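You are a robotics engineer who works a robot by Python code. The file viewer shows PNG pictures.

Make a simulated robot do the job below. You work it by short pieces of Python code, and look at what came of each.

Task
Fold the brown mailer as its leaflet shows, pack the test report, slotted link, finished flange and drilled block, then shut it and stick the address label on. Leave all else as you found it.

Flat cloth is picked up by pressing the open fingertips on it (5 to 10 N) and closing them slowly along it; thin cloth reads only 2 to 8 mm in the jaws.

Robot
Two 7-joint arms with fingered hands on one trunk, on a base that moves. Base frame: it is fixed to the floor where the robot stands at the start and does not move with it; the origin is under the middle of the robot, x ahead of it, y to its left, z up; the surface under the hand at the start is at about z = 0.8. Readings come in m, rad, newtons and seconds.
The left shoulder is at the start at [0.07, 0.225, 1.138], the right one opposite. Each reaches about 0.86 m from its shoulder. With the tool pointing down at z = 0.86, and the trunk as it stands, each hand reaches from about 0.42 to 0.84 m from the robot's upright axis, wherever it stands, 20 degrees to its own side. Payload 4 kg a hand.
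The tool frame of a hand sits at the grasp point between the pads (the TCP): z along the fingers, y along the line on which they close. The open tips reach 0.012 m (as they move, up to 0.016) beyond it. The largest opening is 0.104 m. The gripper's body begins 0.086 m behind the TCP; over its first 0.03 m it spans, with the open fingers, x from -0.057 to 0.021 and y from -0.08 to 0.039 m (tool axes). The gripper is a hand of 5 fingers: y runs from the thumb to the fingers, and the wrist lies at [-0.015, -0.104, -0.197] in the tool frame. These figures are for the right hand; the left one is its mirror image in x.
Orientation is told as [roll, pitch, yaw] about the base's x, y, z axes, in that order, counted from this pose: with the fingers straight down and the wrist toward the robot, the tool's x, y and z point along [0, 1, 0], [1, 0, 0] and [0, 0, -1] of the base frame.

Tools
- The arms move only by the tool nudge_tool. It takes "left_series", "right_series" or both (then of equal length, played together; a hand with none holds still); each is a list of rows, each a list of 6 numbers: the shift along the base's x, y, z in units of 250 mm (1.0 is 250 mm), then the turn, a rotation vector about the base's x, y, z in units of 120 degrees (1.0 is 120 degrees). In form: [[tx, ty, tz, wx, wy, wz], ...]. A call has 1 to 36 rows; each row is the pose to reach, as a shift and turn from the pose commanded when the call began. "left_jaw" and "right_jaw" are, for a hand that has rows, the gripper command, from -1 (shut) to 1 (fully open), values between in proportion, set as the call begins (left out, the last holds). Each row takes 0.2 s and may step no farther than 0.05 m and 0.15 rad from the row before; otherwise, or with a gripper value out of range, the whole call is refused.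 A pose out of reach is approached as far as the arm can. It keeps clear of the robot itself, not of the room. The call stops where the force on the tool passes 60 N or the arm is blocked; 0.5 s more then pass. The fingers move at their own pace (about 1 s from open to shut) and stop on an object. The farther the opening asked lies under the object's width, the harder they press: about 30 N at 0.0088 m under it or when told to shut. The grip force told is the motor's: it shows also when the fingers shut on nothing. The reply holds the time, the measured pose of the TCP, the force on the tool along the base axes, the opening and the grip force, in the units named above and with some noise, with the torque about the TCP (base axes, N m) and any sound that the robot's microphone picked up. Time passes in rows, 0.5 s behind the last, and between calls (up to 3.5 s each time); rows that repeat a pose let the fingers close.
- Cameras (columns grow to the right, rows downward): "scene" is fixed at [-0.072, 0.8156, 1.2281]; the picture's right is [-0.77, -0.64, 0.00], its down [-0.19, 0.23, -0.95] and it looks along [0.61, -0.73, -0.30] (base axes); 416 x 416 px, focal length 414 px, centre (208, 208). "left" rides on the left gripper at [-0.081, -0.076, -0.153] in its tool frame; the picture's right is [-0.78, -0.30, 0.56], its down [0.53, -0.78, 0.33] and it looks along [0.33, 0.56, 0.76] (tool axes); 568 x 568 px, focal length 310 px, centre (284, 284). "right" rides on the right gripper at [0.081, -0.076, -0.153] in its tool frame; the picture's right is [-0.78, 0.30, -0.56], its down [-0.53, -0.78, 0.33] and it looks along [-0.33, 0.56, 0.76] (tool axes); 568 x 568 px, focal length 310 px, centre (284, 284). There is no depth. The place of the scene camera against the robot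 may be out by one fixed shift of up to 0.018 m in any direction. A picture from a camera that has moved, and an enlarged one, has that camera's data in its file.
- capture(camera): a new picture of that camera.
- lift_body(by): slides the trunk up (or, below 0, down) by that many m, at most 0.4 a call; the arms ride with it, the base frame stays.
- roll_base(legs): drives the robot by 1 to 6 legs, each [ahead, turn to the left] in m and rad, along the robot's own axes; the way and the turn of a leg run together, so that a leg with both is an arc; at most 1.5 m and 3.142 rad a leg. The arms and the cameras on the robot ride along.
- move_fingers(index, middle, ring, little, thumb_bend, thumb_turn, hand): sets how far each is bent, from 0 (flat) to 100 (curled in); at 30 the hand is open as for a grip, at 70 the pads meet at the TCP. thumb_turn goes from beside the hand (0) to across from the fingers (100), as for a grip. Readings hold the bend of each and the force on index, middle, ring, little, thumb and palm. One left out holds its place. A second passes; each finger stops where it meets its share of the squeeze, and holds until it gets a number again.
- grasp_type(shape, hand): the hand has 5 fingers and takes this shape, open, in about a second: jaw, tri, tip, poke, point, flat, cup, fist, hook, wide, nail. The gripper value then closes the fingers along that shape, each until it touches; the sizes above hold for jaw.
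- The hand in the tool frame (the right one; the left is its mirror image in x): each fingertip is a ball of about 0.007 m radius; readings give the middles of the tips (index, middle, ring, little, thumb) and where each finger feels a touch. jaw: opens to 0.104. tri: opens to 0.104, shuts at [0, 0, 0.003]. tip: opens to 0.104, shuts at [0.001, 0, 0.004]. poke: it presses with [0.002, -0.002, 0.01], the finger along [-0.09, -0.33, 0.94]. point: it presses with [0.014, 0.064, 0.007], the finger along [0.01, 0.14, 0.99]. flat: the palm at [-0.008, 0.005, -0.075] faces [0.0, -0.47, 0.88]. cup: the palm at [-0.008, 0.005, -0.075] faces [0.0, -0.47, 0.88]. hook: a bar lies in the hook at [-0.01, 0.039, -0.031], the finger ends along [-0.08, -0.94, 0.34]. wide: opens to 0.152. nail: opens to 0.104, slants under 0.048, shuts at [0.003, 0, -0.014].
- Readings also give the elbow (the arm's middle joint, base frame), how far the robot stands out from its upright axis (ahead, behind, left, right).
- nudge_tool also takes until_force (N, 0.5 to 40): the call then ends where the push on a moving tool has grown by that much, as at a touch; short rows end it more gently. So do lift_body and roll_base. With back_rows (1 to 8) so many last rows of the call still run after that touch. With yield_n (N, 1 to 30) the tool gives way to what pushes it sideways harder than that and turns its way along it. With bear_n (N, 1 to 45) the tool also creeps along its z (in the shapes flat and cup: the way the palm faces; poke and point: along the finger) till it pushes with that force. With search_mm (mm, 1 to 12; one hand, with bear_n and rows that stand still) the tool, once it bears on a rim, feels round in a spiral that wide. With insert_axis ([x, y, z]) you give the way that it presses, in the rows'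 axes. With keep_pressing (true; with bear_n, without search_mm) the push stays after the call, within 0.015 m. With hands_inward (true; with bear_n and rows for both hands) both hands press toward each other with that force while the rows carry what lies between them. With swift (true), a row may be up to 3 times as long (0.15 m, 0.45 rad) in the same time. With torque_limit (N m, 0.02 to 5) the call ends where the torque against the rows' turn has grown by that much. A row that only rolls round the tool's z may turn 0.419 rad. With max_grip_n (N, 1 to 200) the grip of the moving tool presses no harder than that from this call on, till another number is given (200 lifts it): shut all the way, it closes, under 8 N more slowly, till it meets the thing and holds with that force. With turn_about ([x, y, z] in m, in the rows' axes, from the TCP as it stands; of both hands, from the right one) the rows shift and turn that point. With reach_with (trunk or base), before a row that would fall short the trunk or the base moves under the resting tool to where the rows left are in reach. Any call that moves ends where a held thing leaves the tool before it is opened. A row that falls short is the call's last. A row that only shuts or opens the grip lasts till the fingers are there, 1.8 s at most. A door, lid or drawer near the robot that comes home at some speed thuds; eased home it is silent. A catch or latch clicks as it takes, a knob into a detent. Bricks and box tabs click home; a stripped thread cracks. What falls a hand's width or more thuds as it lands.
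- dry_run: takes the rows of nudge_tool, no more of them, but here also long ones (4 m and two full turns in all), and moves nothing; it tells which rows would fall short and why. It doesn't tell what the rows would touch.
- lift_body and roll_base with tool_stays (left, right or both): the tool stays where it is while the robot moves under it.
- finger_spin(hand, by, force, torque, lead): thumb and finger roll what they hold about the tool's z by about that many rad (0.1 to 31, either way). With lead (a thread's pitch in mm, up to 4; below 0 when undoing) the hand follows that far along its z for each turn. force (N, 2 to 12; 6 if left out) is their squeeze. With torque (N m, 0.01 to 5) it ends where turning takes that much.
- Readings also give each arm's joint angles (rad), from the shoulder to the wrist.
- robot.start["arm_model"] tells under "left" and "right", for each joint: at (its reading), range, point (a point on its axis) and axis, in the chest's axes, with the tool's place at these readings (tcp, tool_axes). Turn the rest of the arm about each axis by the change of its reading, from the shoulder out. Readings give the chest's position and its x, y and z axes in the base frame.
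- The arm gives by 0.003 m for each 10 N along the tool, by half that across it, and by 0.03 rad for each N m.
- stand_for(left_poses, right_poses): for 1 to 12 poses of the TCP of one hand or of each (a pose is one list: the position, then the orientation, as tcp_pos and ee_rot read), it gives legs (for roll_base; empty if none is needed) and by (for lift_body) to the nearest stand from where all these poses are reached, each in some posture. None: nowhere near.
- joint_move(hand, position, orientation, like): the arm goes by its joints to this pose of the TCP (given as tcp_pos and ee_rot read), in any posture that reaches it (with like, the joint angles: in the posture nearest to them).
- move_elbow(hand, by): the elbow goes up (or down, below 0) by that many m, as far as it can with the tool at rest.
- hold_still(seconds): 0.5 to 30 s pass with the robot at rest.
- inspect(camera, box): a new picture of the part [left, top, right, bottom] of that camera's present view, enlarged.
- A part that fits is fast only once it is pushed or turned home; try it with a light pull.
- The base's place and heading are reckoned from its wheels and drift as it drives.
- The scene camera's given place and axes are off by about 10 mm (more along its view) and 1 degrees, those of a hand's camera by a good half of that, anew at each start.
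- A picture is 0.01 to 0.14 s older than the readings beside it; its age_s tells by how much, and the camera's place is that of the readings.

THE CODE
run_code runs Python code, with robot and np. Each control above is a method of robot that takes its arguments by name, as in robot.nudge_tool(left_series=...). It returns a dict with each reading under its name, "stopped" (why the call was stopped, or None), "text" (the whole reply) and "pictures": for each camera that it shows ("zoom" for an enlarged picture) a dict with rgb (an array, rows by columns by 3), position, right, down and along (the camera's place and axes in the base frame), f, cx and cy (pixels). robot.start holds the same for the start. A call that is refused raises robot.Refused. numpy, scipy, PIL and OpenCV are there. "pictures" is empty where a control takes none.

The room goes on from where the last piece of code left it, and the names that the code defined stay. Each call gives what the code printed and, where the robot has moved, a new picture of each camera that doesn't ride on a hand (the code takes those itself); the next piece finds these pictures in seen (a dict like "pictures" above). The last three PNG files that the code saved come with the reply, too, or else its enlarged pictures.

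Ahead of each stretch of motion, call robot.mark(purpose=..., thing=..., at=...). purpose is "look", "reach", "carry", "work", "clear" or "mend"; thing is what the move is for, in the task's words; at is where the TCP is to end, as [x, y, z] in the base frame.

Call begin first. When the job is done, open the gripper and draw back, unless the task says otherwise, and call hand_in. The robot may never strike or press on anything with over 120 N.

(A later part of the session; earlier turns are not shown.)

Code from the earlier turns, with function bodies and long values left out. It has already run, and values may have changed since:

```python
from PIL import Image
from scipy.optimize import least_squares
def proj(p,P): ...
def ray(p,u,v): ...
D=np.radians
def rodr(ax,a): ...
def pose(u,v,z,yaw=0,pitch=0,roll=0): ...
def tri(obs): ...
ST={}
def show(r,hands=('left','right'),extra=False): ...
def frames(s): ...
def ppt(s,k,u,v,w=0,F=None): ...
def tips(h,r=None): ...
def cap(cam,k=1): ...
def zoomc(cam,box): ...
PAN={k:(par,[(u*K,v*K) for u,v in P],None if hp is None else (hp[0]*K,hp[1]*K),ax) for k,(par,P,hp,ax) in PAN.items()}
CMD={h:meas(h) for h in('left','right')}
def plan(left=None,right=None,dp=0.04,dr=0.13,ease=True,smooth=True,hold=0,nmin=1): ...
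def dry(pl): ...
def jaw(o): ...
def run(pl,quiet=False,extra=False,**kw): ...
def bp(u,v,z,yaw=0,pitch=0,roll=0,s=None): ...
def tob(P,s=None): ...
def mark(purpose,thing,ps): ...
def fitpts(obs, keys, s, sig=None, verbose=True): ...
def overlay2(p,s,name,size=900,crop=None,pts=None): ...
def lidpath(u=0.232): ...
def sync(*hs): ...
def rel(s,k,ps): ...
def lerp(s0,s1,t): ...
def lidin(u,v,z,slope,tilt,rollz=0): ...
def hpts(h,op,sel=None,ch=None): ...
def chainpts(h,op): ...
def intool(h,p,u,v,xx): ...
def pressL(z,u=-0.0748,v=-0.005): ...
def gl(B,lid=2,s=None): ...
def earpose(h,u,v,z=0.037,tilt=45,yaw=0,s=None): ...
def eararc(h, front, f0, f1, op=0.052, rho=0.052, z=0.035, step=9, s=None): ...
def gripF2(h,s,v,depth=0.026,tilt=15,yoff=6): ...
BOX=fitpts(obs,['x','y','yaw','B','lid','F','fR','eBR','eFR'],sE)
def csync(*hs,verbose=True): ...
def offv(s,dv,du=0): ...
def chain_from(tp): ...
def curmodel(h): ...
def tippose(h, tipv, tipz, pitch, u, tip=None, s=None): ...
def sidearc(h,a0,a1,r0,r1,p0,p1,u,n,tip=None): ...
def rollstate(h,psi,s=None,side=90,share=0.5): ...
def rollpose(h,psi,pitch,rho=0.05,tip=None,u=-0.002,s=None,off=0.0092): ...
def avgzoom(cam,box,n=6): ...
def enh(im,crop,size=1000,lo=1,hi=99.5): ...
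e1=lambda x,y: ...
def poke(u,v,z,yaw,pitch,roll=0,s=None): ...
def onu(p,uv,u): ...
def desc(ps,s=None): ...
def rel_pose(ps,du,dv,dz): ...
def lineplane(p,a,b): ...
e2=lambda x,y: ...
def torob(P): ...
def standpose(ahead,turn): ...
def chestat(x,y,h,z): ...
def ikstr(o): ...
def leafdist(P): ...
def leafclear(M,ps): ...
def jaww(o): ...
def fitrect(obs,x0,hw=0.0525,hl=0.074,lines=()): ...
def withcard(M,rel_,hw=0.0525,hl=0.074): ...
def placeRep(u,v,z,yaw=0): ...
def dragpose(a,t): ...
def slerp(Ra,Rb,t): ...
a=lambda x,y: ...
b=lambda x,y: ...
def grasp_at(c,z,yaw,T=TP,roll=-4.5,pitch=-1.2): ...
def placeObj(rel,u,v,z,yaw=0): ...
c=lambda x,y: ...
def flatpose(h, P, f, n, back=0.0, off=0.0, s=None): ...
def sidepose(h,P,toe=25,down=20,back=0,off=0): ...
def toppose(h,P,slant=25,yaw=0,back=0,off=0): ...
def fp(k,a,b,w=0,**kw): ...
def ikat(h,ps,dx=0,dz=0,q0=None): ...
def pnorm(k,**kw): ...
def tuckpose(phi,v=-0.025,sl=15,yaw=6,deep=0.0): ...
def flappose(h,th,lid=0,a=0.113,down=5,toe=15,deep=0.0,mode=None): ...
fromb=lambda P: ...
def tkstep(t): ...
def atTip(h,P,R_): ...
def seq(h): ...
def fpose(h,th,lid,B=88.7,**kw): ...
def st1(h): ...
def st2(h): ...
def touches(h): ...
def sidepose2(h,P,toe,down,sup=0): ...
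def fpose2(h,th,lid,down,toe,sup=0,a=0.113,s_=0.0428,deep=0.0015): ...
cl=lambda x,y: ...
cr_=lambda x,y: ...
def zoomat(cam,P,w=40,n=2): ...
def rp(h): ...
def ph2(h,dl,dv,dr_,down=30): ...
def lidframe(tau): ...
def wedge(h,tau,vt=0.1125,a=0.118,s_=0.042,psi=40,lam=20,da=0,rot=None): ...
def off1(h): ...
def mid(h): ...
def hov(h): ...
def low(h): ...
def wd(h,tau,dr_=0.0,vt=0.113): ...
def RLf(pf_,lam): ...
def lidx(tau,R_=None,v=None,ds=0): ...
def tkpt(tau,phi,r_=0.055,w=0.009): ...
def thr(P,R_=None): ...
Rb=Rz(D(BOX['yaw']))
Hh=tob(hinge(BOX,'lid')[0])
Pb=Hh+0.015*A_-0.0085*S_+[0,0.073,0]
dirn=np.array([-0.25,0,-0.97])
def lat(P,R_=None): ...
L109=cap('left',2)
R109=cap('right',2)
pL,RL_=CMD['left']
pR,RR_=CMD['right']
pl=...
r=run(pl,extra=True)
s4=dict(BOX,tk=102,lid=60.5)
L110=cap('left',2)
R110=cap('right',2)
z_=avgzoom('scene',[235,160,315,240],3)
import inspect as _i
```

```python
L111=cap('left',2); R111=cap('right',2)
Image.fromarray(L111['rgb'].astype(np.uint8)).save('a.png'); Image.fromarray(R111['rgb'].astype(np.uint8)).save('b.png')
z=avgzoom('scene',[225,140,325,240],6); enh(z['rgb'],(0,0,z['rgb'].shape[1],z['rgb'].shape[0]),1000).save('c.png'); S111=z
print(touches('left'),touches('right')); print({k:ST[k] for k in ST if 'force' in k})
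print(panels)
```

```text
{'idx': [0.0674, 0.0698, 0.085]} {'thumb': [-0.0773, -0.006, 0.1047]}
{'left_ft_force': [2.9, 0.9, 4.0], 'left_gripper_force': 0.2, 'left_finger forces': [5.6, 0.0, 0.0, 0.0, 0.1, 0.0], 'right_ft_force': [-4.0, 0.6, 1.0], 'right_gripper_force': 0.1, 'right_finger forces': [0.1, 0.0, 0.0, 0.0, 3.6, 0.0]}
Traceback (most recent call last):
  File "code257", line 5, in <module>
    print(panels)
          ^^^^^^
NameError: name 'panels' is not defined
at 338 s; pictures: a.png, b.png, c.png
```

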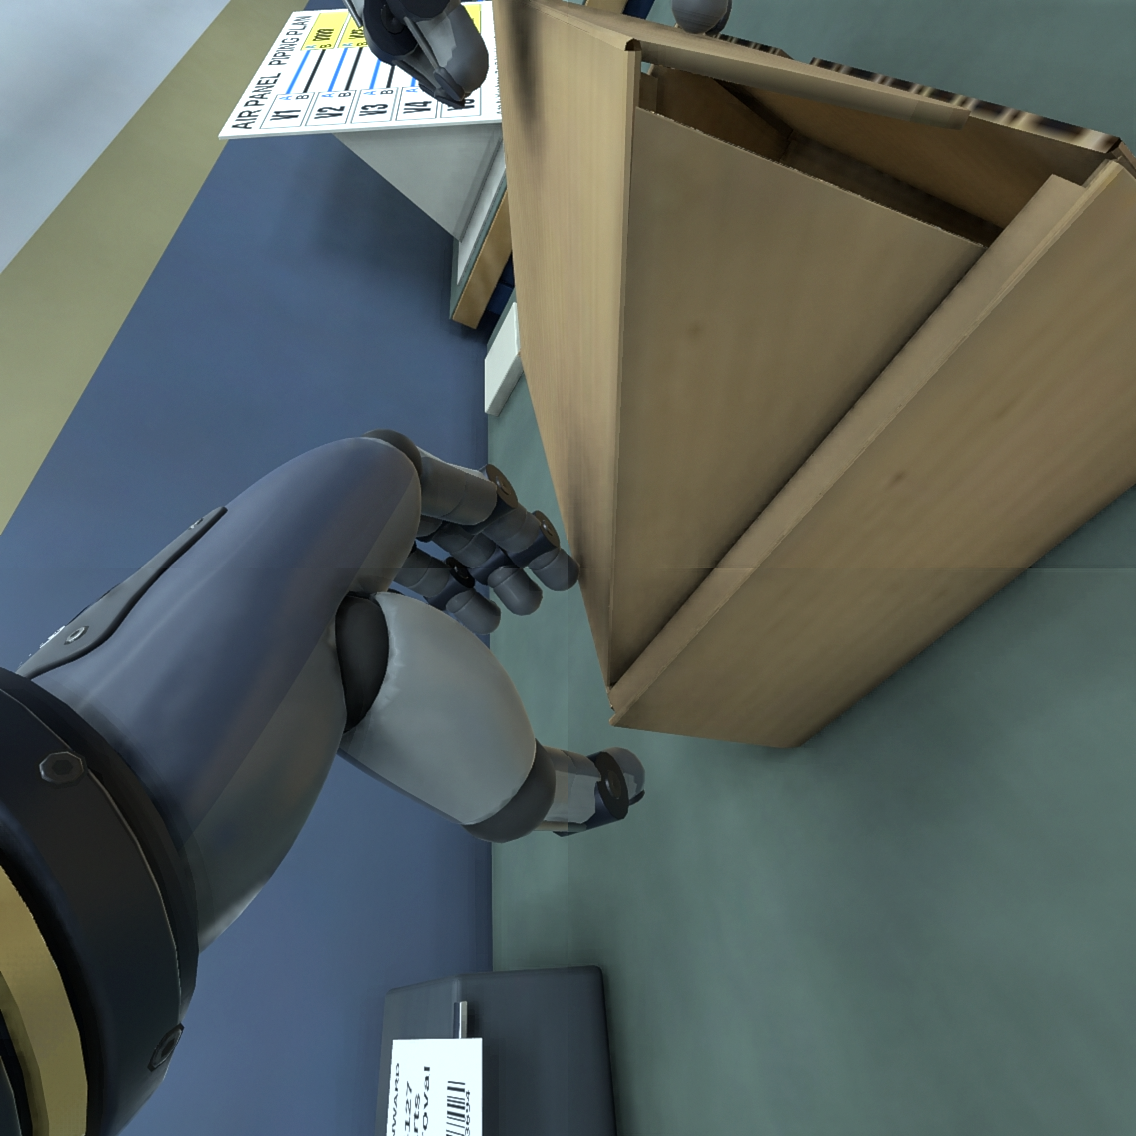

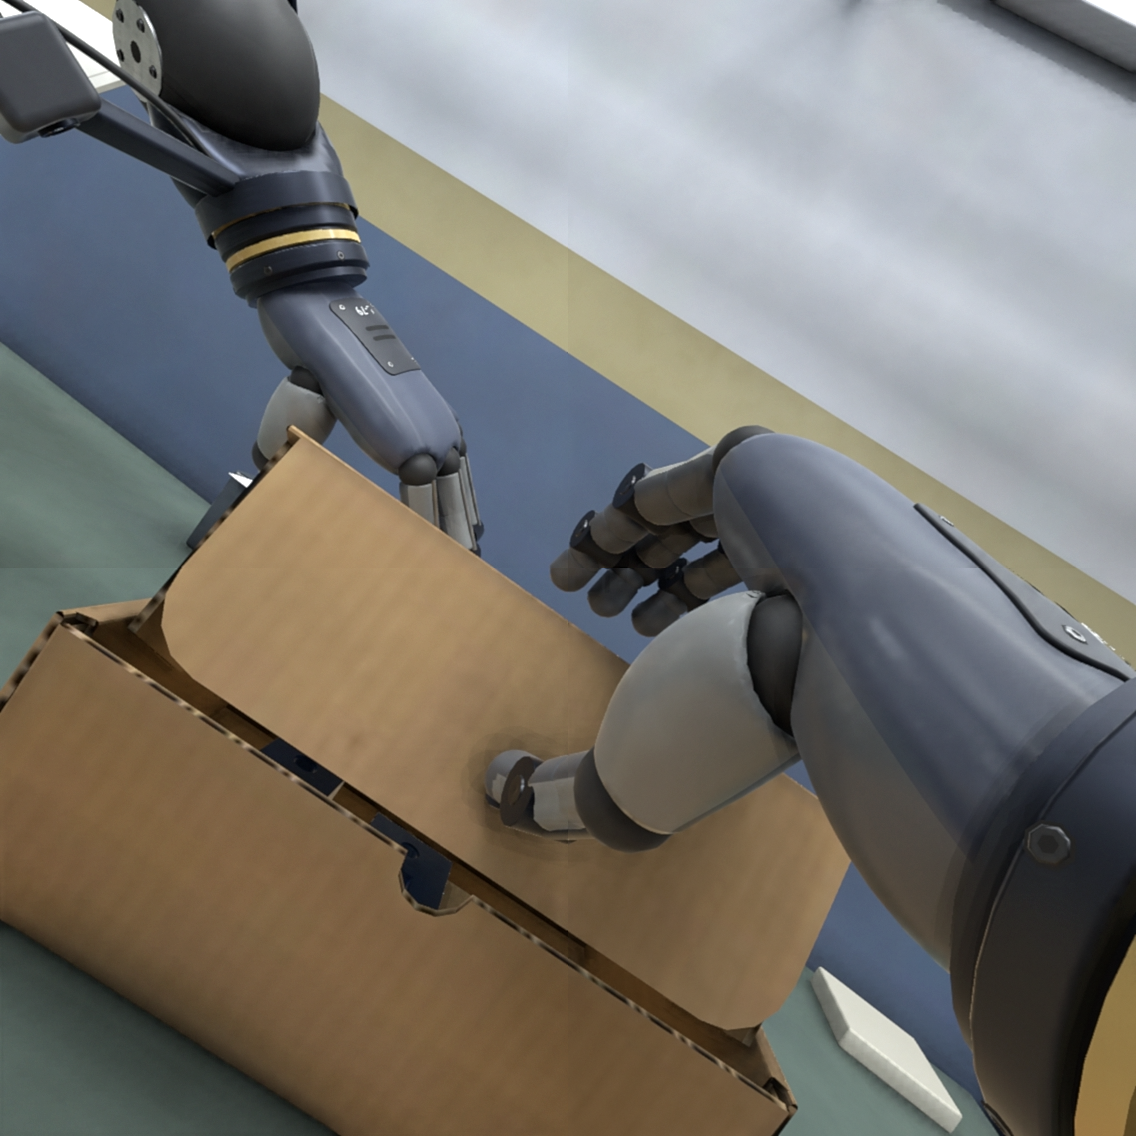

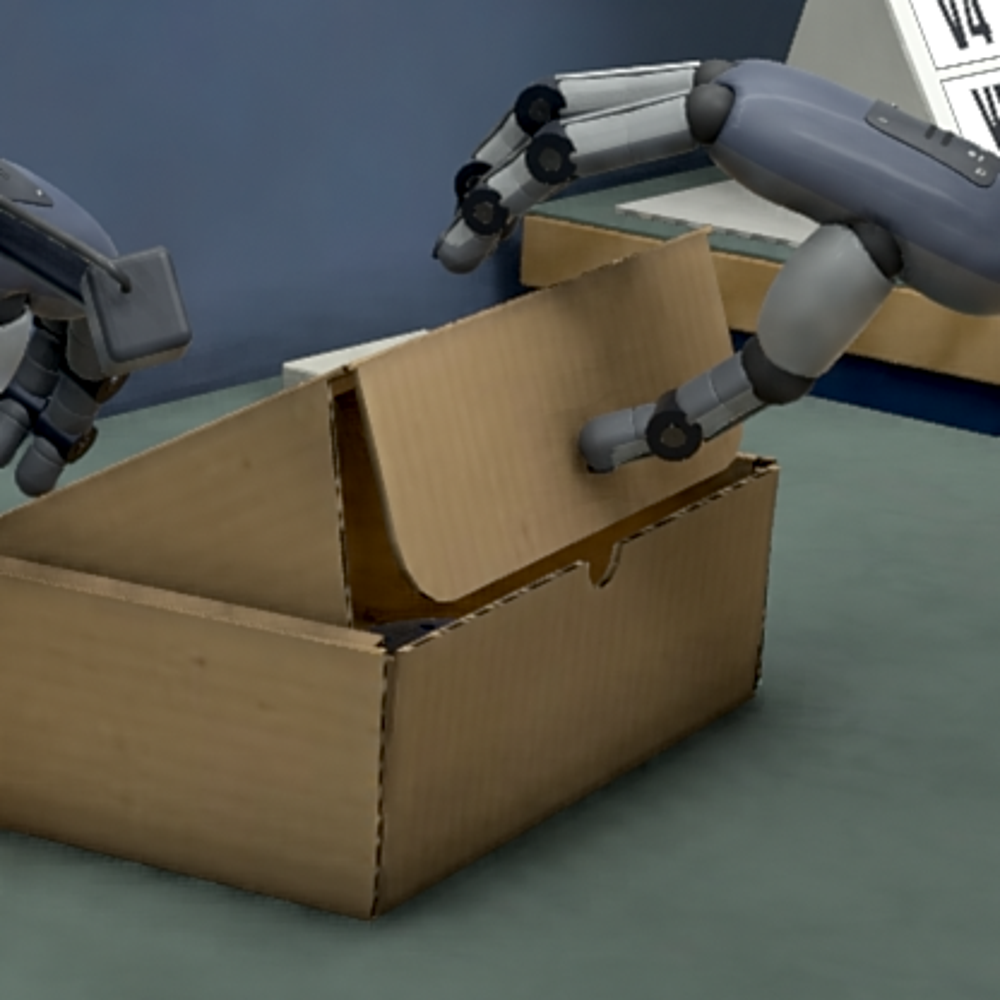

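```python
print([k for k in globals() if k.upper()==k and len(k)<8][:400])
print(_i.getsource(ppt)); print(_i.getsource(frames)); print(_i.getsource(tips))
for h in('left','right'): print(h,[tob(t).round(4).tolist() for t in tips(h)])
print(tob(L111['position']),tob(R111['position']))
enh(L111['rgb'],(600,0,1136,300),1300).save('a.png')
```

```text
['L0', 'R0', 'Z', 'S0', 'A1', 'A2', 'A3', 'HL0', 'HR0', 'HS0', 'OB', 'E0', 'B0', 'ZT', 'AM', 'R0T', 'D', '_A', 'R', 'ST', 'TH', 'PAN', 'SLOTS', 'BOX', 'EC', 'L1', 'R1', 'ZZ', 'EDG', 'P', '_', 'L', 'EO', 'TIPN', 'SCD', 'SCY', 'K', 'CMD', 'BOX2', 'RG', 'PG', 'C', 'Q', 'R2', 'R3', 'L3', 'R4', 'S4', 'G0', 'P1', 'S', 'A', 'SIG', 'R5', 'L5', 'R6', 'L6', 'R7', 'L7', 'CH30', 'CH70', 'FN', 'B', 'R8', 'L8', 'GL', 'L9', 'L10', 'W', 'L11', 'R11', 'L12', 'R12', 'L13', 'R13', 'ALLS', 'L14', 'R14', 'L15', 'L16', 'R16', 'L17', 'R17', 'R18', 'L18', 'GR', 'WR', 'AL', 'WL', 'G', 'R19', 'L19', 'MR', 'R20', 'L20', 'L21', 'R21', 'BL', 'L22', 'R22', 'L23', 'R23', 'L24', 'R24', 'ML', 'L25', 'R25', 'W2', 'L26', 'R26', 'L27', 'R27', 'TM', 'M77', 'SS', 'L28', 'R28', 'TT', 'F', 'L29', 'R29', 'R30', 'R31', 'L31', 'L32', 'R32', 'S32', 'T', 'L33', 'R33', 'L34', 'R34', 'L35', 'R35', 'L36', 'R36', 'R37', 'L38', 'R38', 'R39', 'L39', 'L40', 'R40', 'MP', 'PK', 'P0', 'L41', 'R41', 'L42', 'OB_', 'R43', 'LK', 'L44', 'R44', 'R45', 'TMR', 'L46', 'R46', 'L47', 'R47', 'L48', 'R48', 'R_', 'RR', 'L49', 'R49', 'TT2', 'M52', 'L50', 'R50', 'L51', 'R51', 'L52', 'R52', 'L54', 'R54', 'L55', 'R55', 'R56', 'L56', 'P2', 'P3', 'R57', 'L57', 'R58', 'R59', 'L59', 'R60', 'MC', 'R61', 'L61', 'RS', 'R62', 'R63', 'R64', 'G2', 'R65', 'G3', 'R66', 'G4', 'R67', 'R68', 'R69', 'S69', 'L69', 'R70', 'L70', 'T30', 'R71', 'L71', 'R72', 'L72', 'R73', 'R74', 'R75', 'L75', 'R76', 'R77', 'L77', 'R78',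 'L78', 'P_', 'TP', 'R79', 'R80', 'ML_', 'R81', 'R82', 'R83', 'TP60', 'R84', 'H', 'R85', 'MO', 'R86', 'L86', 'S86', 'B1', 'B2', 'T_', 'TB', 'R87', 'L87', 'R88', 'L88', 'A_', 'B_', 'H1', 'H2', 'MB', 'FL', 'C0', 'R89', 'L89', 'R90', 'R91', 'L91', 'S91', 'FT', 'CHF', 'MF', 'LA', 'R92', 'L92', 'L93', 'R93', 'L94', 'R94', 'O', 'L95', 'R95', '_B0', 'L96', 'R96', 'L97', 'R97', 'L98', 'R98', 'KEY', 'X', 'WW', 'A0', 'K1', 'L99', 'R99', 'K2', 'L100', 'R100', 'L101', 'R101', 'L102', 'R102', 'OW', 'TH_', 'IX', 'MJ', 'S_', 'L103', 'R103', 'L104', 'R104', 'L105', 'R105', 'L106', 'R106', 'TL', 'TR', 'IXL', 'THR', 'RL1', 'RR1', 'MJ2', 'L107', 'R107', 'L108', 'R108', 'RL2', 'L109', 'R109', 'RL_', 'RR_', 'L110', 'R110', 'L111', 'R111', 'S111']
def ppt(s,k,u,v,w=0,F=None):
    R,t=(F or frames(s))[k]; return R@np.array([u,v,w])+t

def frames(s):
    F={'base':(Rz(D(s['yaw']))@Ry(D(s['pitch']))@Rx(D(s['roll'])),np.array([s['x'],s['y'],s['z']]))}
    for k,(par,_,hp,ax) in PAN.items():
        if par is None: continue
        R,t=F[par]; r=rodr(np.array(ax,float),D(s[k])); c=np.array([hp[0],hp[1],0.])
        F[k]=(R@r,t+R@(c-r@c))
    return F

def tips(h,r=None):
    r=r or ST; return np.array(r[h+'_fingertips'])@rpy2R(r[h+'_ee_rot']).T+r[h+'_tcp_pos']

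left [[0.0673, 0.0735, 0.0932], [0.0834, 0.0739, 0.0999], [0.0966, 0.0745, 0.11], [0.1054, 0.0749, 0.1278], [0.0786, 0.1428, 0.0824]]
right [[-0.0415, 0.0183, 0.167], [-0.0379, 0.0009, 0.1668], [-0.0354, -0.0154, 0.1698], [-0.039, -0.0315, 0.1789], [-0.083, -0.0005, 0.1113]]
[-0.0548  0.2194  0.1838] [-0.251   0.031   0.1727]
at 338 s; pictures: a.png
```

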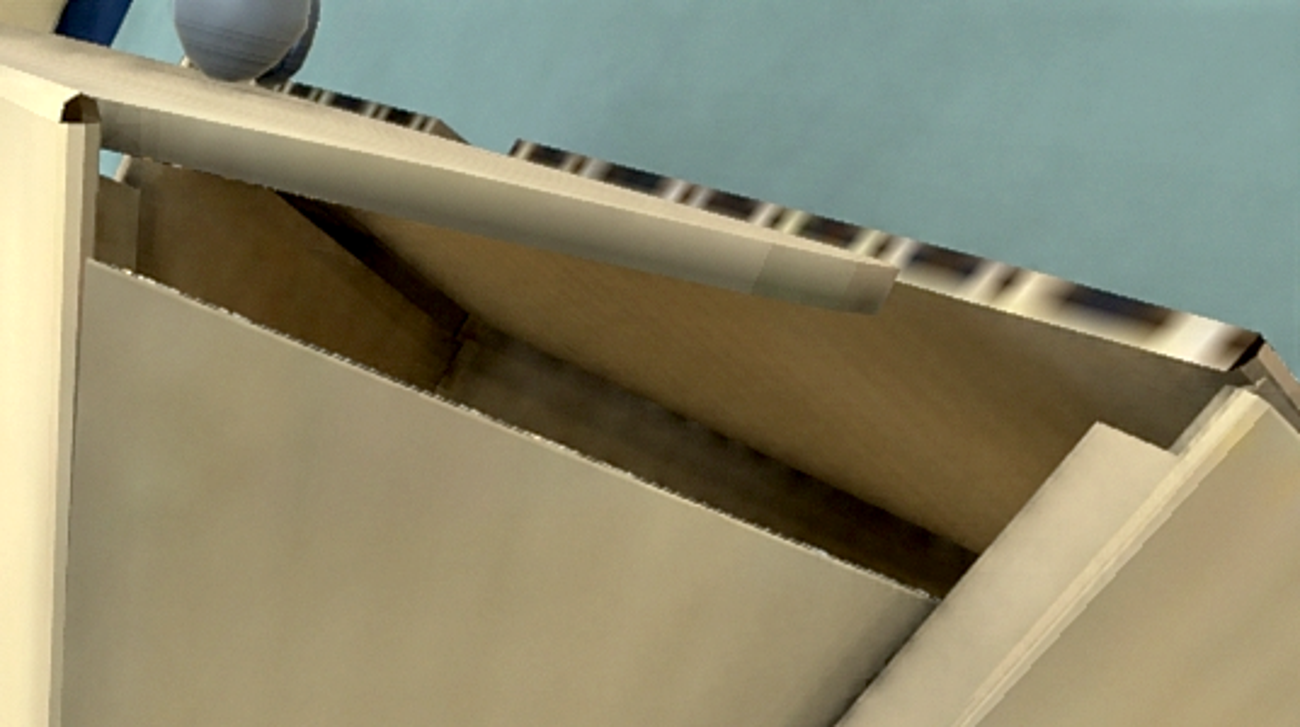

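```python
print(PAN['tk'],PAN['lid'],PAN['F'])
def fitl(pts,lines,keys,s,sig):
    s=dict(s); x0=np.array([s[k] for k in keys],float); sg=np.array([sig[k] for k in keys],float)
    def f(z):
        t=dict(s); t.update(zip(keys,x0+z*sg)); F=frames(t); r=[]
        for p,m,uv in pts:
            P=ppt(t,*m,F=F); dist=(P-p['position'])@p['along']; r+=list((proj(p,P)-uv)*dist/p['f']/0.0015)
        for p,(m1,m2),uv in lines:
            A_=ppt(t,*m1,F=F); B_=ppt(t,*m2,F=F); d=ray(p,*uv); n=np.cross(B_-A_,d); n/=np.linalg.norm(n); r.append((A_-p['position'])@n/0.0015)
        return np.r_[r,z]
    o=least_squares(f,np.zeros(len(keys)),loss='soft_l1'); s.update(zip(keys,x0+o.x*sg))
    print({k:round(float(s[k]),4 if k in 'xyz' else 1) for k in keys},'res mm',(o.fun[:-len(keys)]*1.5).round(1)); return s
tke=(('tk',0.3825,-0.05),('tk',0.3825,0.05)); fe=(('F',-0.1568,-0.05),('F',-0.1568,0.05)); cr=(('lid',0.3115,-0.05),('lid',0.3115,0.05))
s=dict(BOX); s.update(lid=60,tk=100)
s=fitl([(L111,('lid',0.3115,0.1127),(633,45)),(R111,('lid',0.3115,0.1127),(298,437))],
 [(L111,tke,(964,120)),(R111,tke,(300,750)),(R111,tke,(650,988)),(L111,fe,(900,90)),(L111,fe,(1080,138)),(L111,fe,(750,46)),(R111,fe,(150,685)),(R111,fe,(650,1014)),(R111,cr,(560,615)),(R111,cr,(800,790))],
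 ['x','y','yaw','F','lid','tk'],s,dict(x=.003,y=.003,yaw=1,F=3,lid=5,tk=8))
for v in(-0.08,0.08): print('tip',tob(ppt(s,'tk',0.3825,v)).round(4),'wall',tob(ppt(s,'F',-0.1568,v)).round(4),'crease',tob(ppt(s,'lid',0.3115,v)).round(4))
overlay2(L111,s,'a.png',1100); overlay2(R111,s,'b.png',1100); S_111=s
```

```text
('lid', [(0.31124, -0.10722720000000001), (0.360436, -0.10722720000000001), (0.37148, -0.104416), (0.379512, -0.096384), (0.38252400000000003, -0.08534000000000001), (0.38252400000000003, 0.08534000000000001), (0.379512, 0.096384), (0.37148, 0.104416), (0.360436, 0.10722720000000001), (0.31124, 0.10722720000000001)], (0.31124, 0.0), (0, -1, 0)) ('B', [(0.15682480000000001, -0.1127492), (0.3115412, -0.1127492), (0.3115412, 0.1127492), (0.15682480000000001, 0.1127492)], (0.15682480000000001, 0.0), (0, -1, 0)) ('base', [(-0.078814, -0.1203796), (-0.15682480000000001, -0.1203796), (-0.15682480000000001, -0.011044), (-0.149596, -0.008032000000000001), (-0.146082, 0.0), (-0.149596, 0.008032000000000001), (-0.15682480000000001, 0.011044), (-0.15682480000000001, 0.1203796), (-0.078814, 0.1203796)], (-0.078814, 0.0), (0, 1, 0))
{'x': 0.5902, 'y': -0.2282, 'yaw': 3.6, 'F': 87.6, 'lid': 59.6, 'tk': 102.1} res mm [ 0.2  0.3  0.  -0.4  0.3 -0.5 -0.9 -0.  -0.3 -0.5  0.6  2.   1.6  0.3]
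tip [-0.0793 -0.0817  0.0866] wall [-0.0828 -0.0817  0.079 ] crease [-0.0585 -0.0816  0.1548]
tip [-0.0799  0.0783  0.0866] wall [-0.0835  0.0783  0.079 ] crease [-0.0591  0.0784  0.1548]
at 338 s; pictures: a.png, b.png
```

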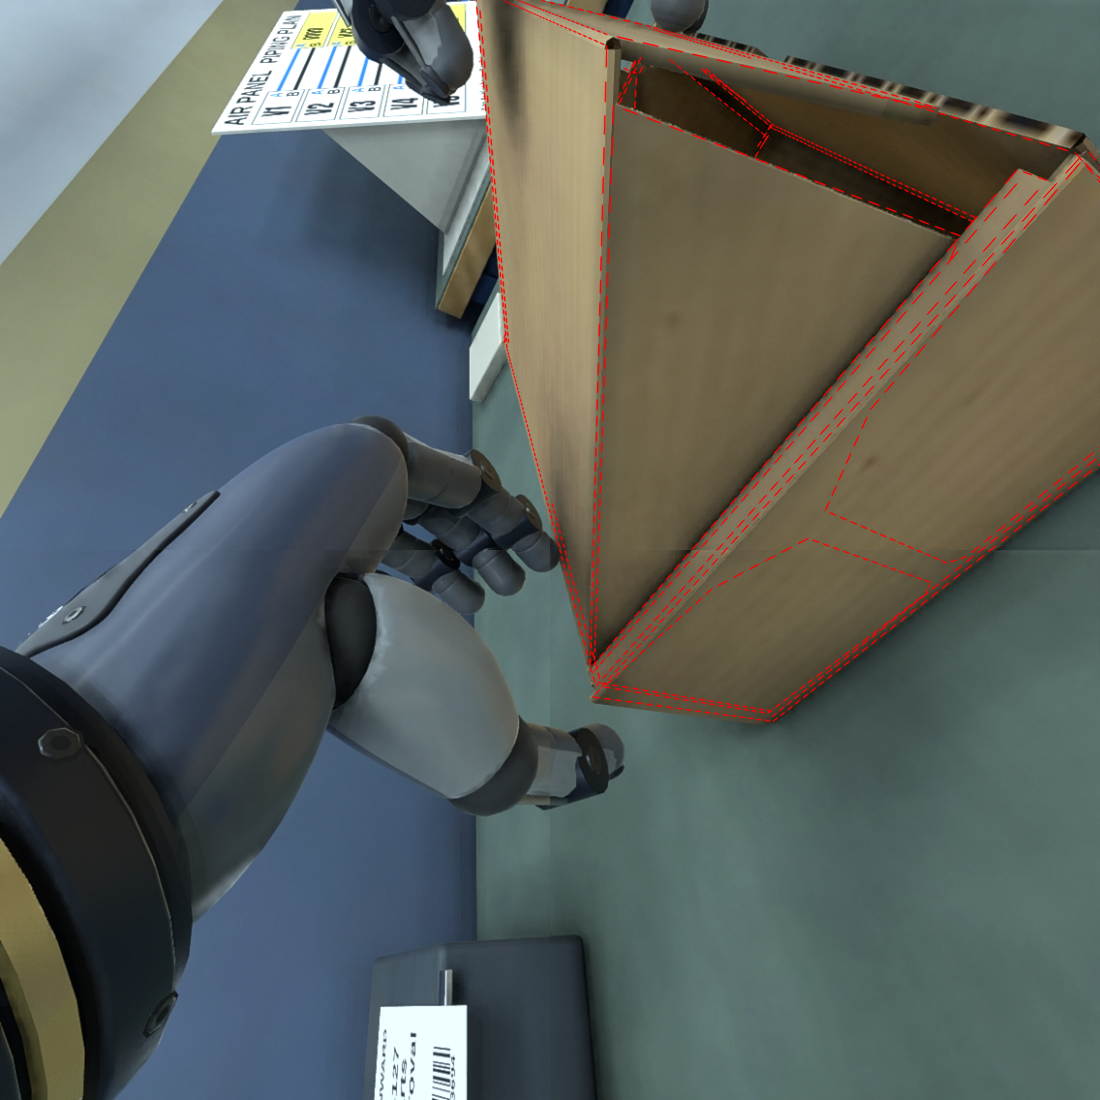

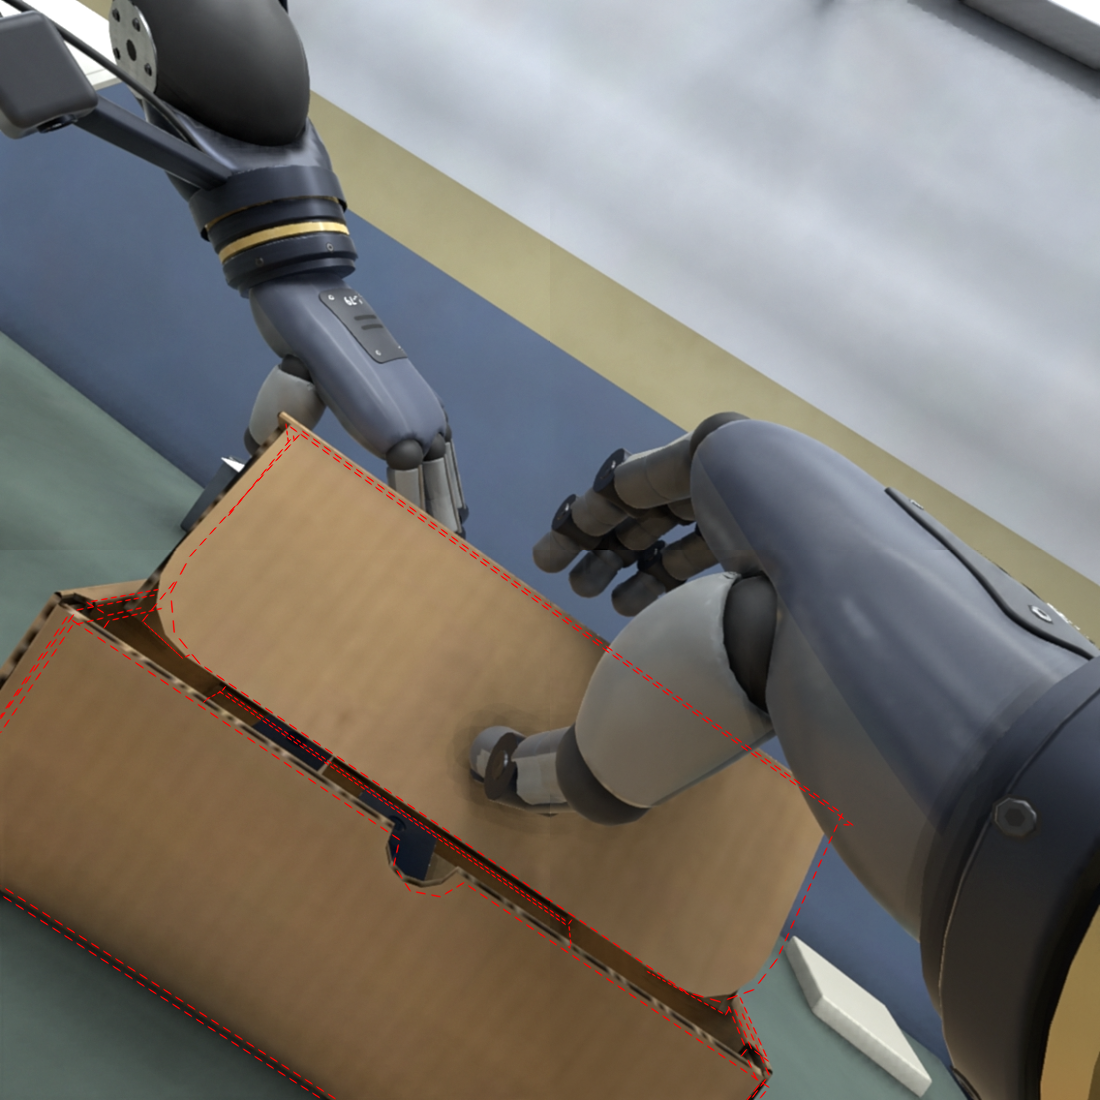

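```python
Hw=fromb(Hh); axv=Rb@np.array([0,-1.,0])
def lidrot(ps,deg):
    r=rodr(axv,D(deg)); return Hw+r@(ps[0]-Hw), r@ps[1]
print(tob(lidrot(CMD['right'],8)[0]),tob(CMD['right'][0]))
print(ST['right_finger bends'] if 'right_finger bends' in ST else [k for k in ST if k.startswith('right')])
```

```text
[-0.0704  0.005   0.1219] [-0.063   0.005   0.1421]
['right_tcp_pos', 'right_ee_rot', 'right_ft_force', 'right_ft_torque', 'right_opening', 'right_gripper_force', 'right_shape', 'right_bend', 'right_finger forces', 'right_fingertips', 'right_touch', 'right_joint angles', 'right_elbow', "right joints allow a turn about the tool's z of"]
at 338 s; pictures: none, as the robot has not moved
```

```python
W_=[lidrot(CMD['right'],a) for a in(0,2,4,6,8,9)]
pl={'right':W_,'left':[(CMD['left'][0]+np.array([0,0,-0.0014*a/9]),CMD['left'][1]) for a in(0,2,4,6,8,9)]}
mark('work','mailer lid: tuck into the front wall',W_[-1])
r=run(pl,extra=True,right_jaw=jaw(0.040),until_force=8)
print(touches('left'),touches('right'))
L112=cap('left',2); R112=cap('right',2)
Image.fromarray(L112['rgb'].astype(np.uint8)).save('a.png'); Image.fromarray(R112['rgb'].astype(np.uint8)).save('b.png')
z=avgzoom('scene',[225,140,325,240],4); enh(z['rgb'],(0,0,z['rgb'].shape[1],z['rgb'].shape[0]),900).save('c.png')
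```

```text
resync right 0.0202 0.115
  resync left 0.005 0.016
t 340.7 stopped: stopped in row 4 (right hand): the held thing left the tool; the commanded pose is now the measured one
  right p [ 0.5248 -0.2246  0.9388] rpy [ -0.8 -54.4  20.2] F [-2.9, 0.9, 2.3] T [0.0, 0.14, -0.02] op 0.0407 g 0.1 ff [0.1, 0.0, 0.0, 0.0, 3.3, 0.0]
    q [-0.38, 0.134, -0.433, 1.979, -1.702, -0.185, 1.649] elbow [0.053, -0.4723, 0.9866] bend [54.0, 55.0, 54.0, 55.0, 55.0, 100.0] 
    tips [[0.0061, 0.0265, 0.004], [-0.0109, 0.0264, 0.0042], [-0.0278, 0.0278, -0.0004], [-0.0427, 0.0287, -0.0128], [0.0005, -0.0293, 0.0025]]
  left p [ 0.6598 -0.1131  0.8923] rpy [ 25.3 -11.5 -91.3] F [1.1, -0.2, 2.3] T [-0.08, 0.02, 0.03] op 0.0568 g 0.0 ff [1.9, 0.0, 0.0, 0.1, 0.1, 0.1]
    q [1.532, 0.407, -2.37, 1.316, 0.572, 0.342, 0.405] elbow [0.4193, 0.1649, 1.2712] bend [48.0, 49.0, 49.0, 48.0, 48.0, 100.0] 
    tips [[-0.0069, 0.0346, 0.0041], [0.0115, 0.0347, 0.0039], [0.0277, 0.035, 0.0003], [0.0431, 0.0373, -0.0121], [0.0004, -0.0357, 0.0031]]
   left_touch : [[-0.01, 0.0374, 0.0121], None, None, None, None]
   right_touch : [None, None, None, None, [-0.0066, -0.033, 0.0112]]
   left joints allow a turn about the tool's z of : [4.363, -1.92]
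   right joints allow a turn about the tool's z of : [0.698, -5.061]
  >> ["left joints allow a turn about the tool's z of: [4.363, -1.92]", "right joints allow a turn about the tool's z of: [0.698, -5.061]", 'stopped in row 4 (right hand): the held thing left the tool; the commanded pose is now the measured one']
{'idx': [0.068, 0.0702, 0.085]} {'thumb': [-0.074, -0.0033, 0.1056]}
at 341 s; pictures: scene, a.png, b.png, c.png
```

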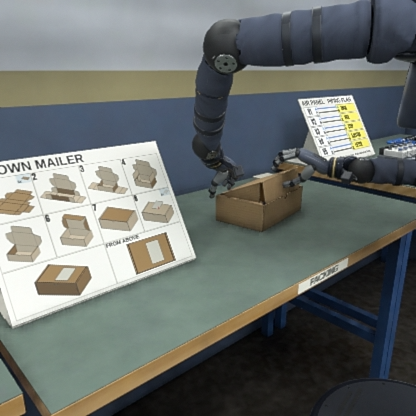

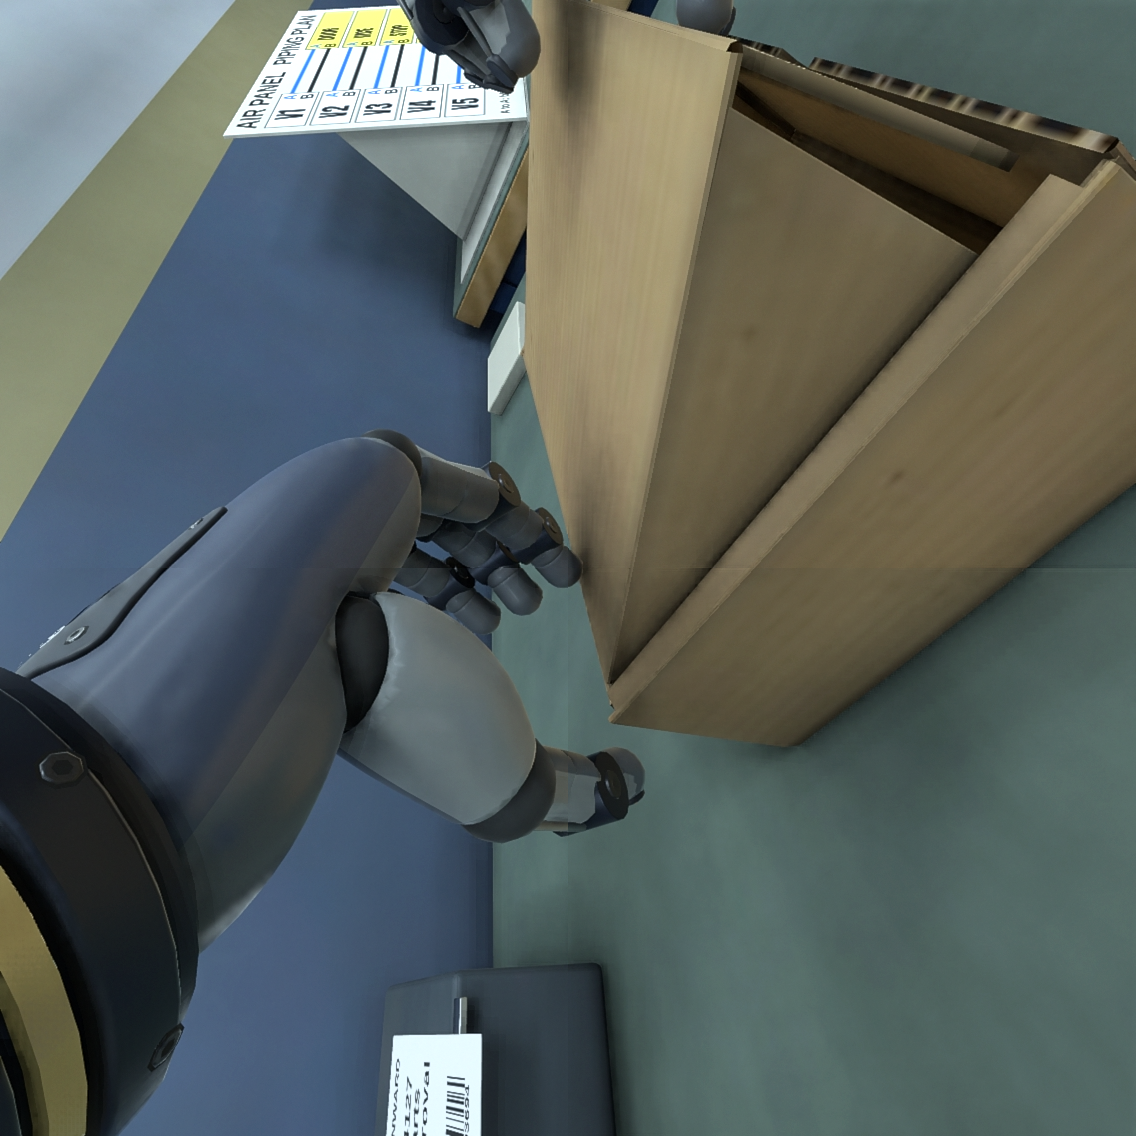

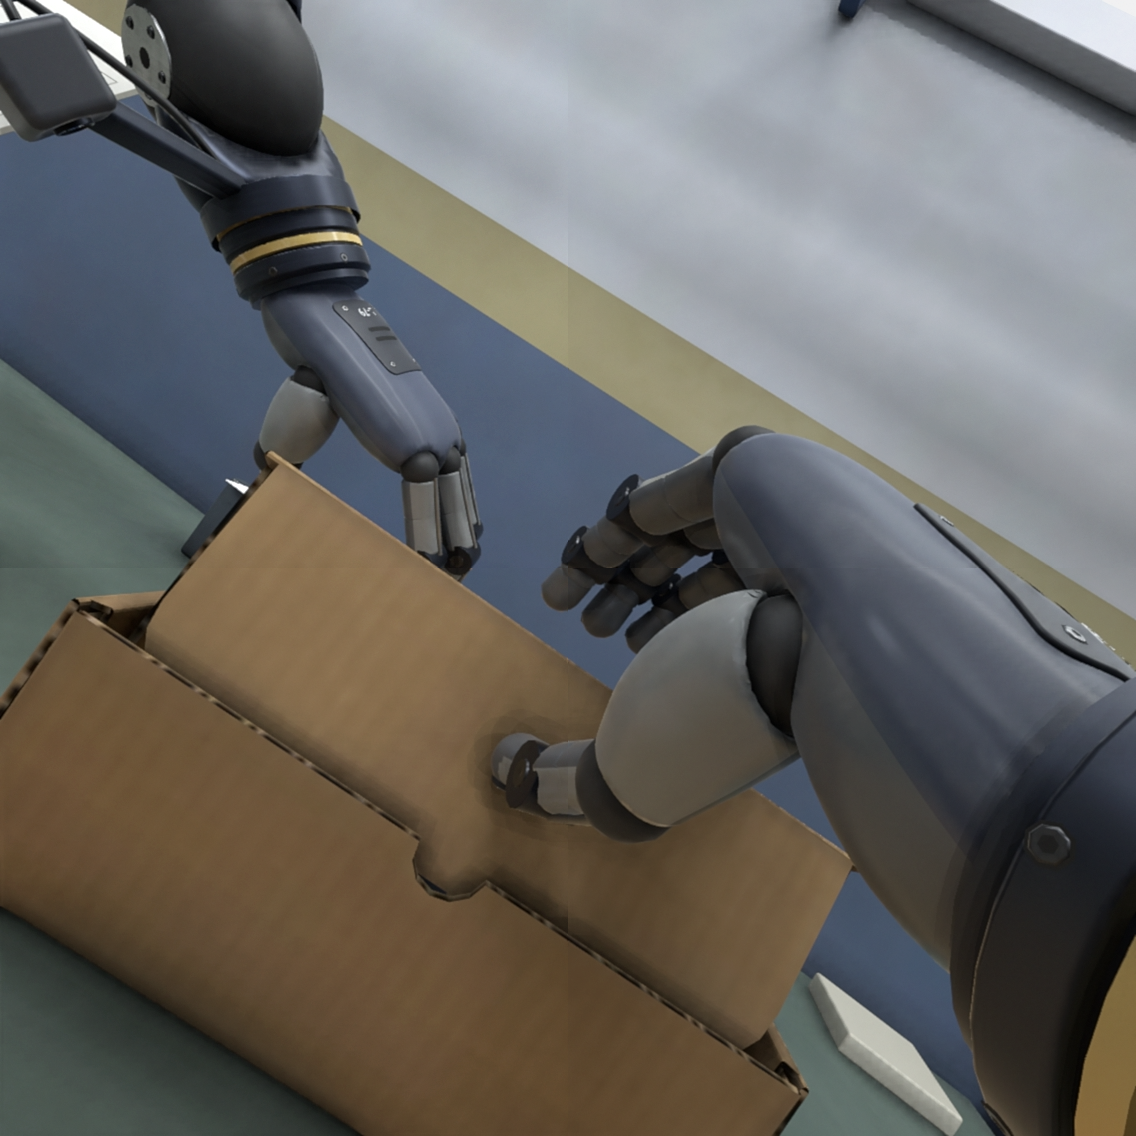

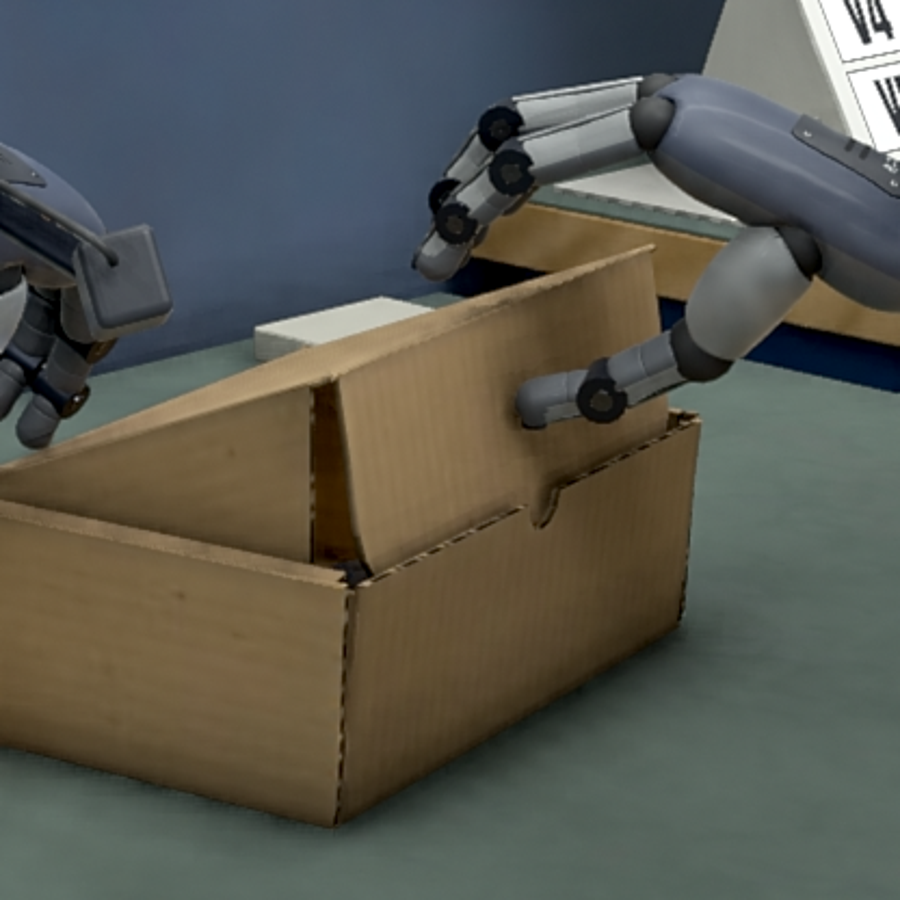

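```python
s=dict(S_111); s.update(lid=65,tk=104)
s=fitl([(L112,('lid',0.3115,0.1127),(735,47)),(R112,('lid',0.3115,0.1127),(278,463))],
 [(L112,tke,(1012,160)),(L112,fe,(900,90)),(L112,fe,(1080,138)),(R112,fe,(200,693)),(R112,fe,(650,993)),(R112,cr,(560,652)),(R112,cr,(800,825))],
 ['x','y','yaw','F','lid','tk'],s,dict(x=.003,y=.003,yaw=1,F=3,lid=5,tk=8))
print('tip',tob(ppt(s,'tk',0.3825,0)).round(4),'crease',tob(ppt(s,'lid',0.3115,0)).round(4))
print([tob(t).round(4).tolist() for t in tips('right')])
MID=np.array([-0.0024,0.0265,0.004])
def mid(P,R_): return fromb(np.array(P))-R_@MID,R_
def Rr(yaw,pitch): return pose(0,0,0,yaw,pitch)[1]
print(tob(CMD['right'][0]+CMD['right'][1]@MID))
W_=[mid((-0.049,0.008,0.148),Rr(20,54)),mid((-0.054,0.008,0.132),Rr(17,44)),mid((-0.058,0.006,0.112),Rr(12,32)),mid((-0.060,0.004,0.094),Rr(8,22))]
pl=plan(right=W_,dp=0.012,dr=0.09)
for p_,R_ in pl['right']: print(tob(p_+R_@MID).round(4),tob(p_+R_@np.array([0.0005,-0.0293,0.0025])).round(4))
dry(pl)
```

```text
{'x': 0.591, 'y': -0.2287, 'yaw': 3.7, 'F': 87.5, 'lid': 65.4, 'tk': 102.0} res mm [-0.9 -0.4  0.  -0.9 -0.1  0.2 -0.2 -0.2  0.1  1.4  0.3]
tip [-0.0789 -0.0024  0.0708] crease [-0.065  -0.0023  0.1407]
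[[-0.05, 0.0173, 0.1581], [-0.0452, 0.001, 0.158], [-0.0433, -0.016, 0.1619], [-0.0483, -0.0329, 0.17], [-0.0807, 0.0022, 0.1136]]
[-0.0477  0.0092  0.1581]
[-0.0483  0.0085  0.1528] [-0.0815  0.0015  0.1084]
[-0.0507  0.0081  0.1423] [-0.0855  0.001   0.0991]
[-0.0526  0.0082  0.1368] [-0.0906  0.001   0.0964]
[-0.0541  0.008   0.1314] [-0.0951  0.0011  0.094 ]
[-0.0557  0.0074  0.1244] [-0.0995  0.0013  0.0902]
[-0.0571  0.0066  0.1174] [-0.1034  0.0015  0.0865]
[-0.0583  0.0058  0.1101] [-0.1068  0.0017  0.0827]
[-0.0592  0.005   0.1026] [-0.1097  0.0021  0.0788]
[-0.0598  0.0043  0.0967] [-0.1116  0.0025  0.0759]
[-0.06   0.004  0.094] [-0.1124  0.0027  0.0745]
every row is in reach
right fingertips at the last pose, as now bent (base frame): [[0.531, -0.218, 0.893], [0.533, -0.235, 0.893], [0.535, -0.252, 0.897], [0.534, -0.267, 0.908], [0.479, -0.232, 0.872]]
at 341 s; pictures: scene
```

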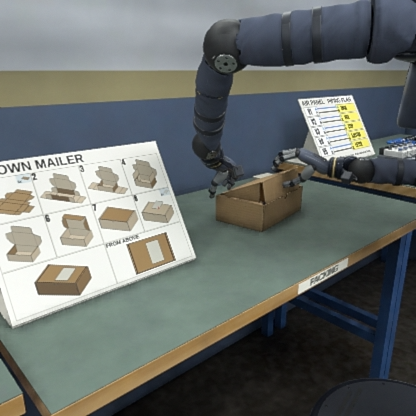

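```python
mark('work','mailer lid: shut it',W_[-1])
r=run(pl,extra=False,until_force=12)
print(touches('left'),touches('right'))
L113=cap('left',2); R113=cap('right',2)
Image.fromarray(L113['rgb'].astype(np.uint8)).save('a.png'); Image.fromarray(R113['rgb'].astype(np.uint8)).save('b.png')
z=avgzoom('scene',[210,140,320,250],4); enh(z['rgb'],(0,0,z['rgb'].shape[1],z['rgb'].shape[0]),900).save('c.png')
```

```text
err right [0.2 0.5 0.8] 0.2
t 343.6 stopped: None
  right p [ 0.5052 -0.2271  0.8885] rpy [ -0.1 -22.2   8.1] F [0.8, -0.2, 2.1] T [0.0, -0.06, 0.02] op 0.0395 g 0.0 ff [0.1, 1.3, 0.0, 0.1, 0.0, 0.1]
   right_touch : [None, [-0.0095, 0.0261, 0.0122], None, None, None]
   right joints allow a turn about the tool's z of : [0.524, -5.411]
  >> ["right joints allow a turn about the tool's z of: [0.524, -5.411]"]
{} {'mid': [-0.0565, -0.0024, 0.0872]}
at 344 s; pictures: scene, a.png, b.png, c.png
```

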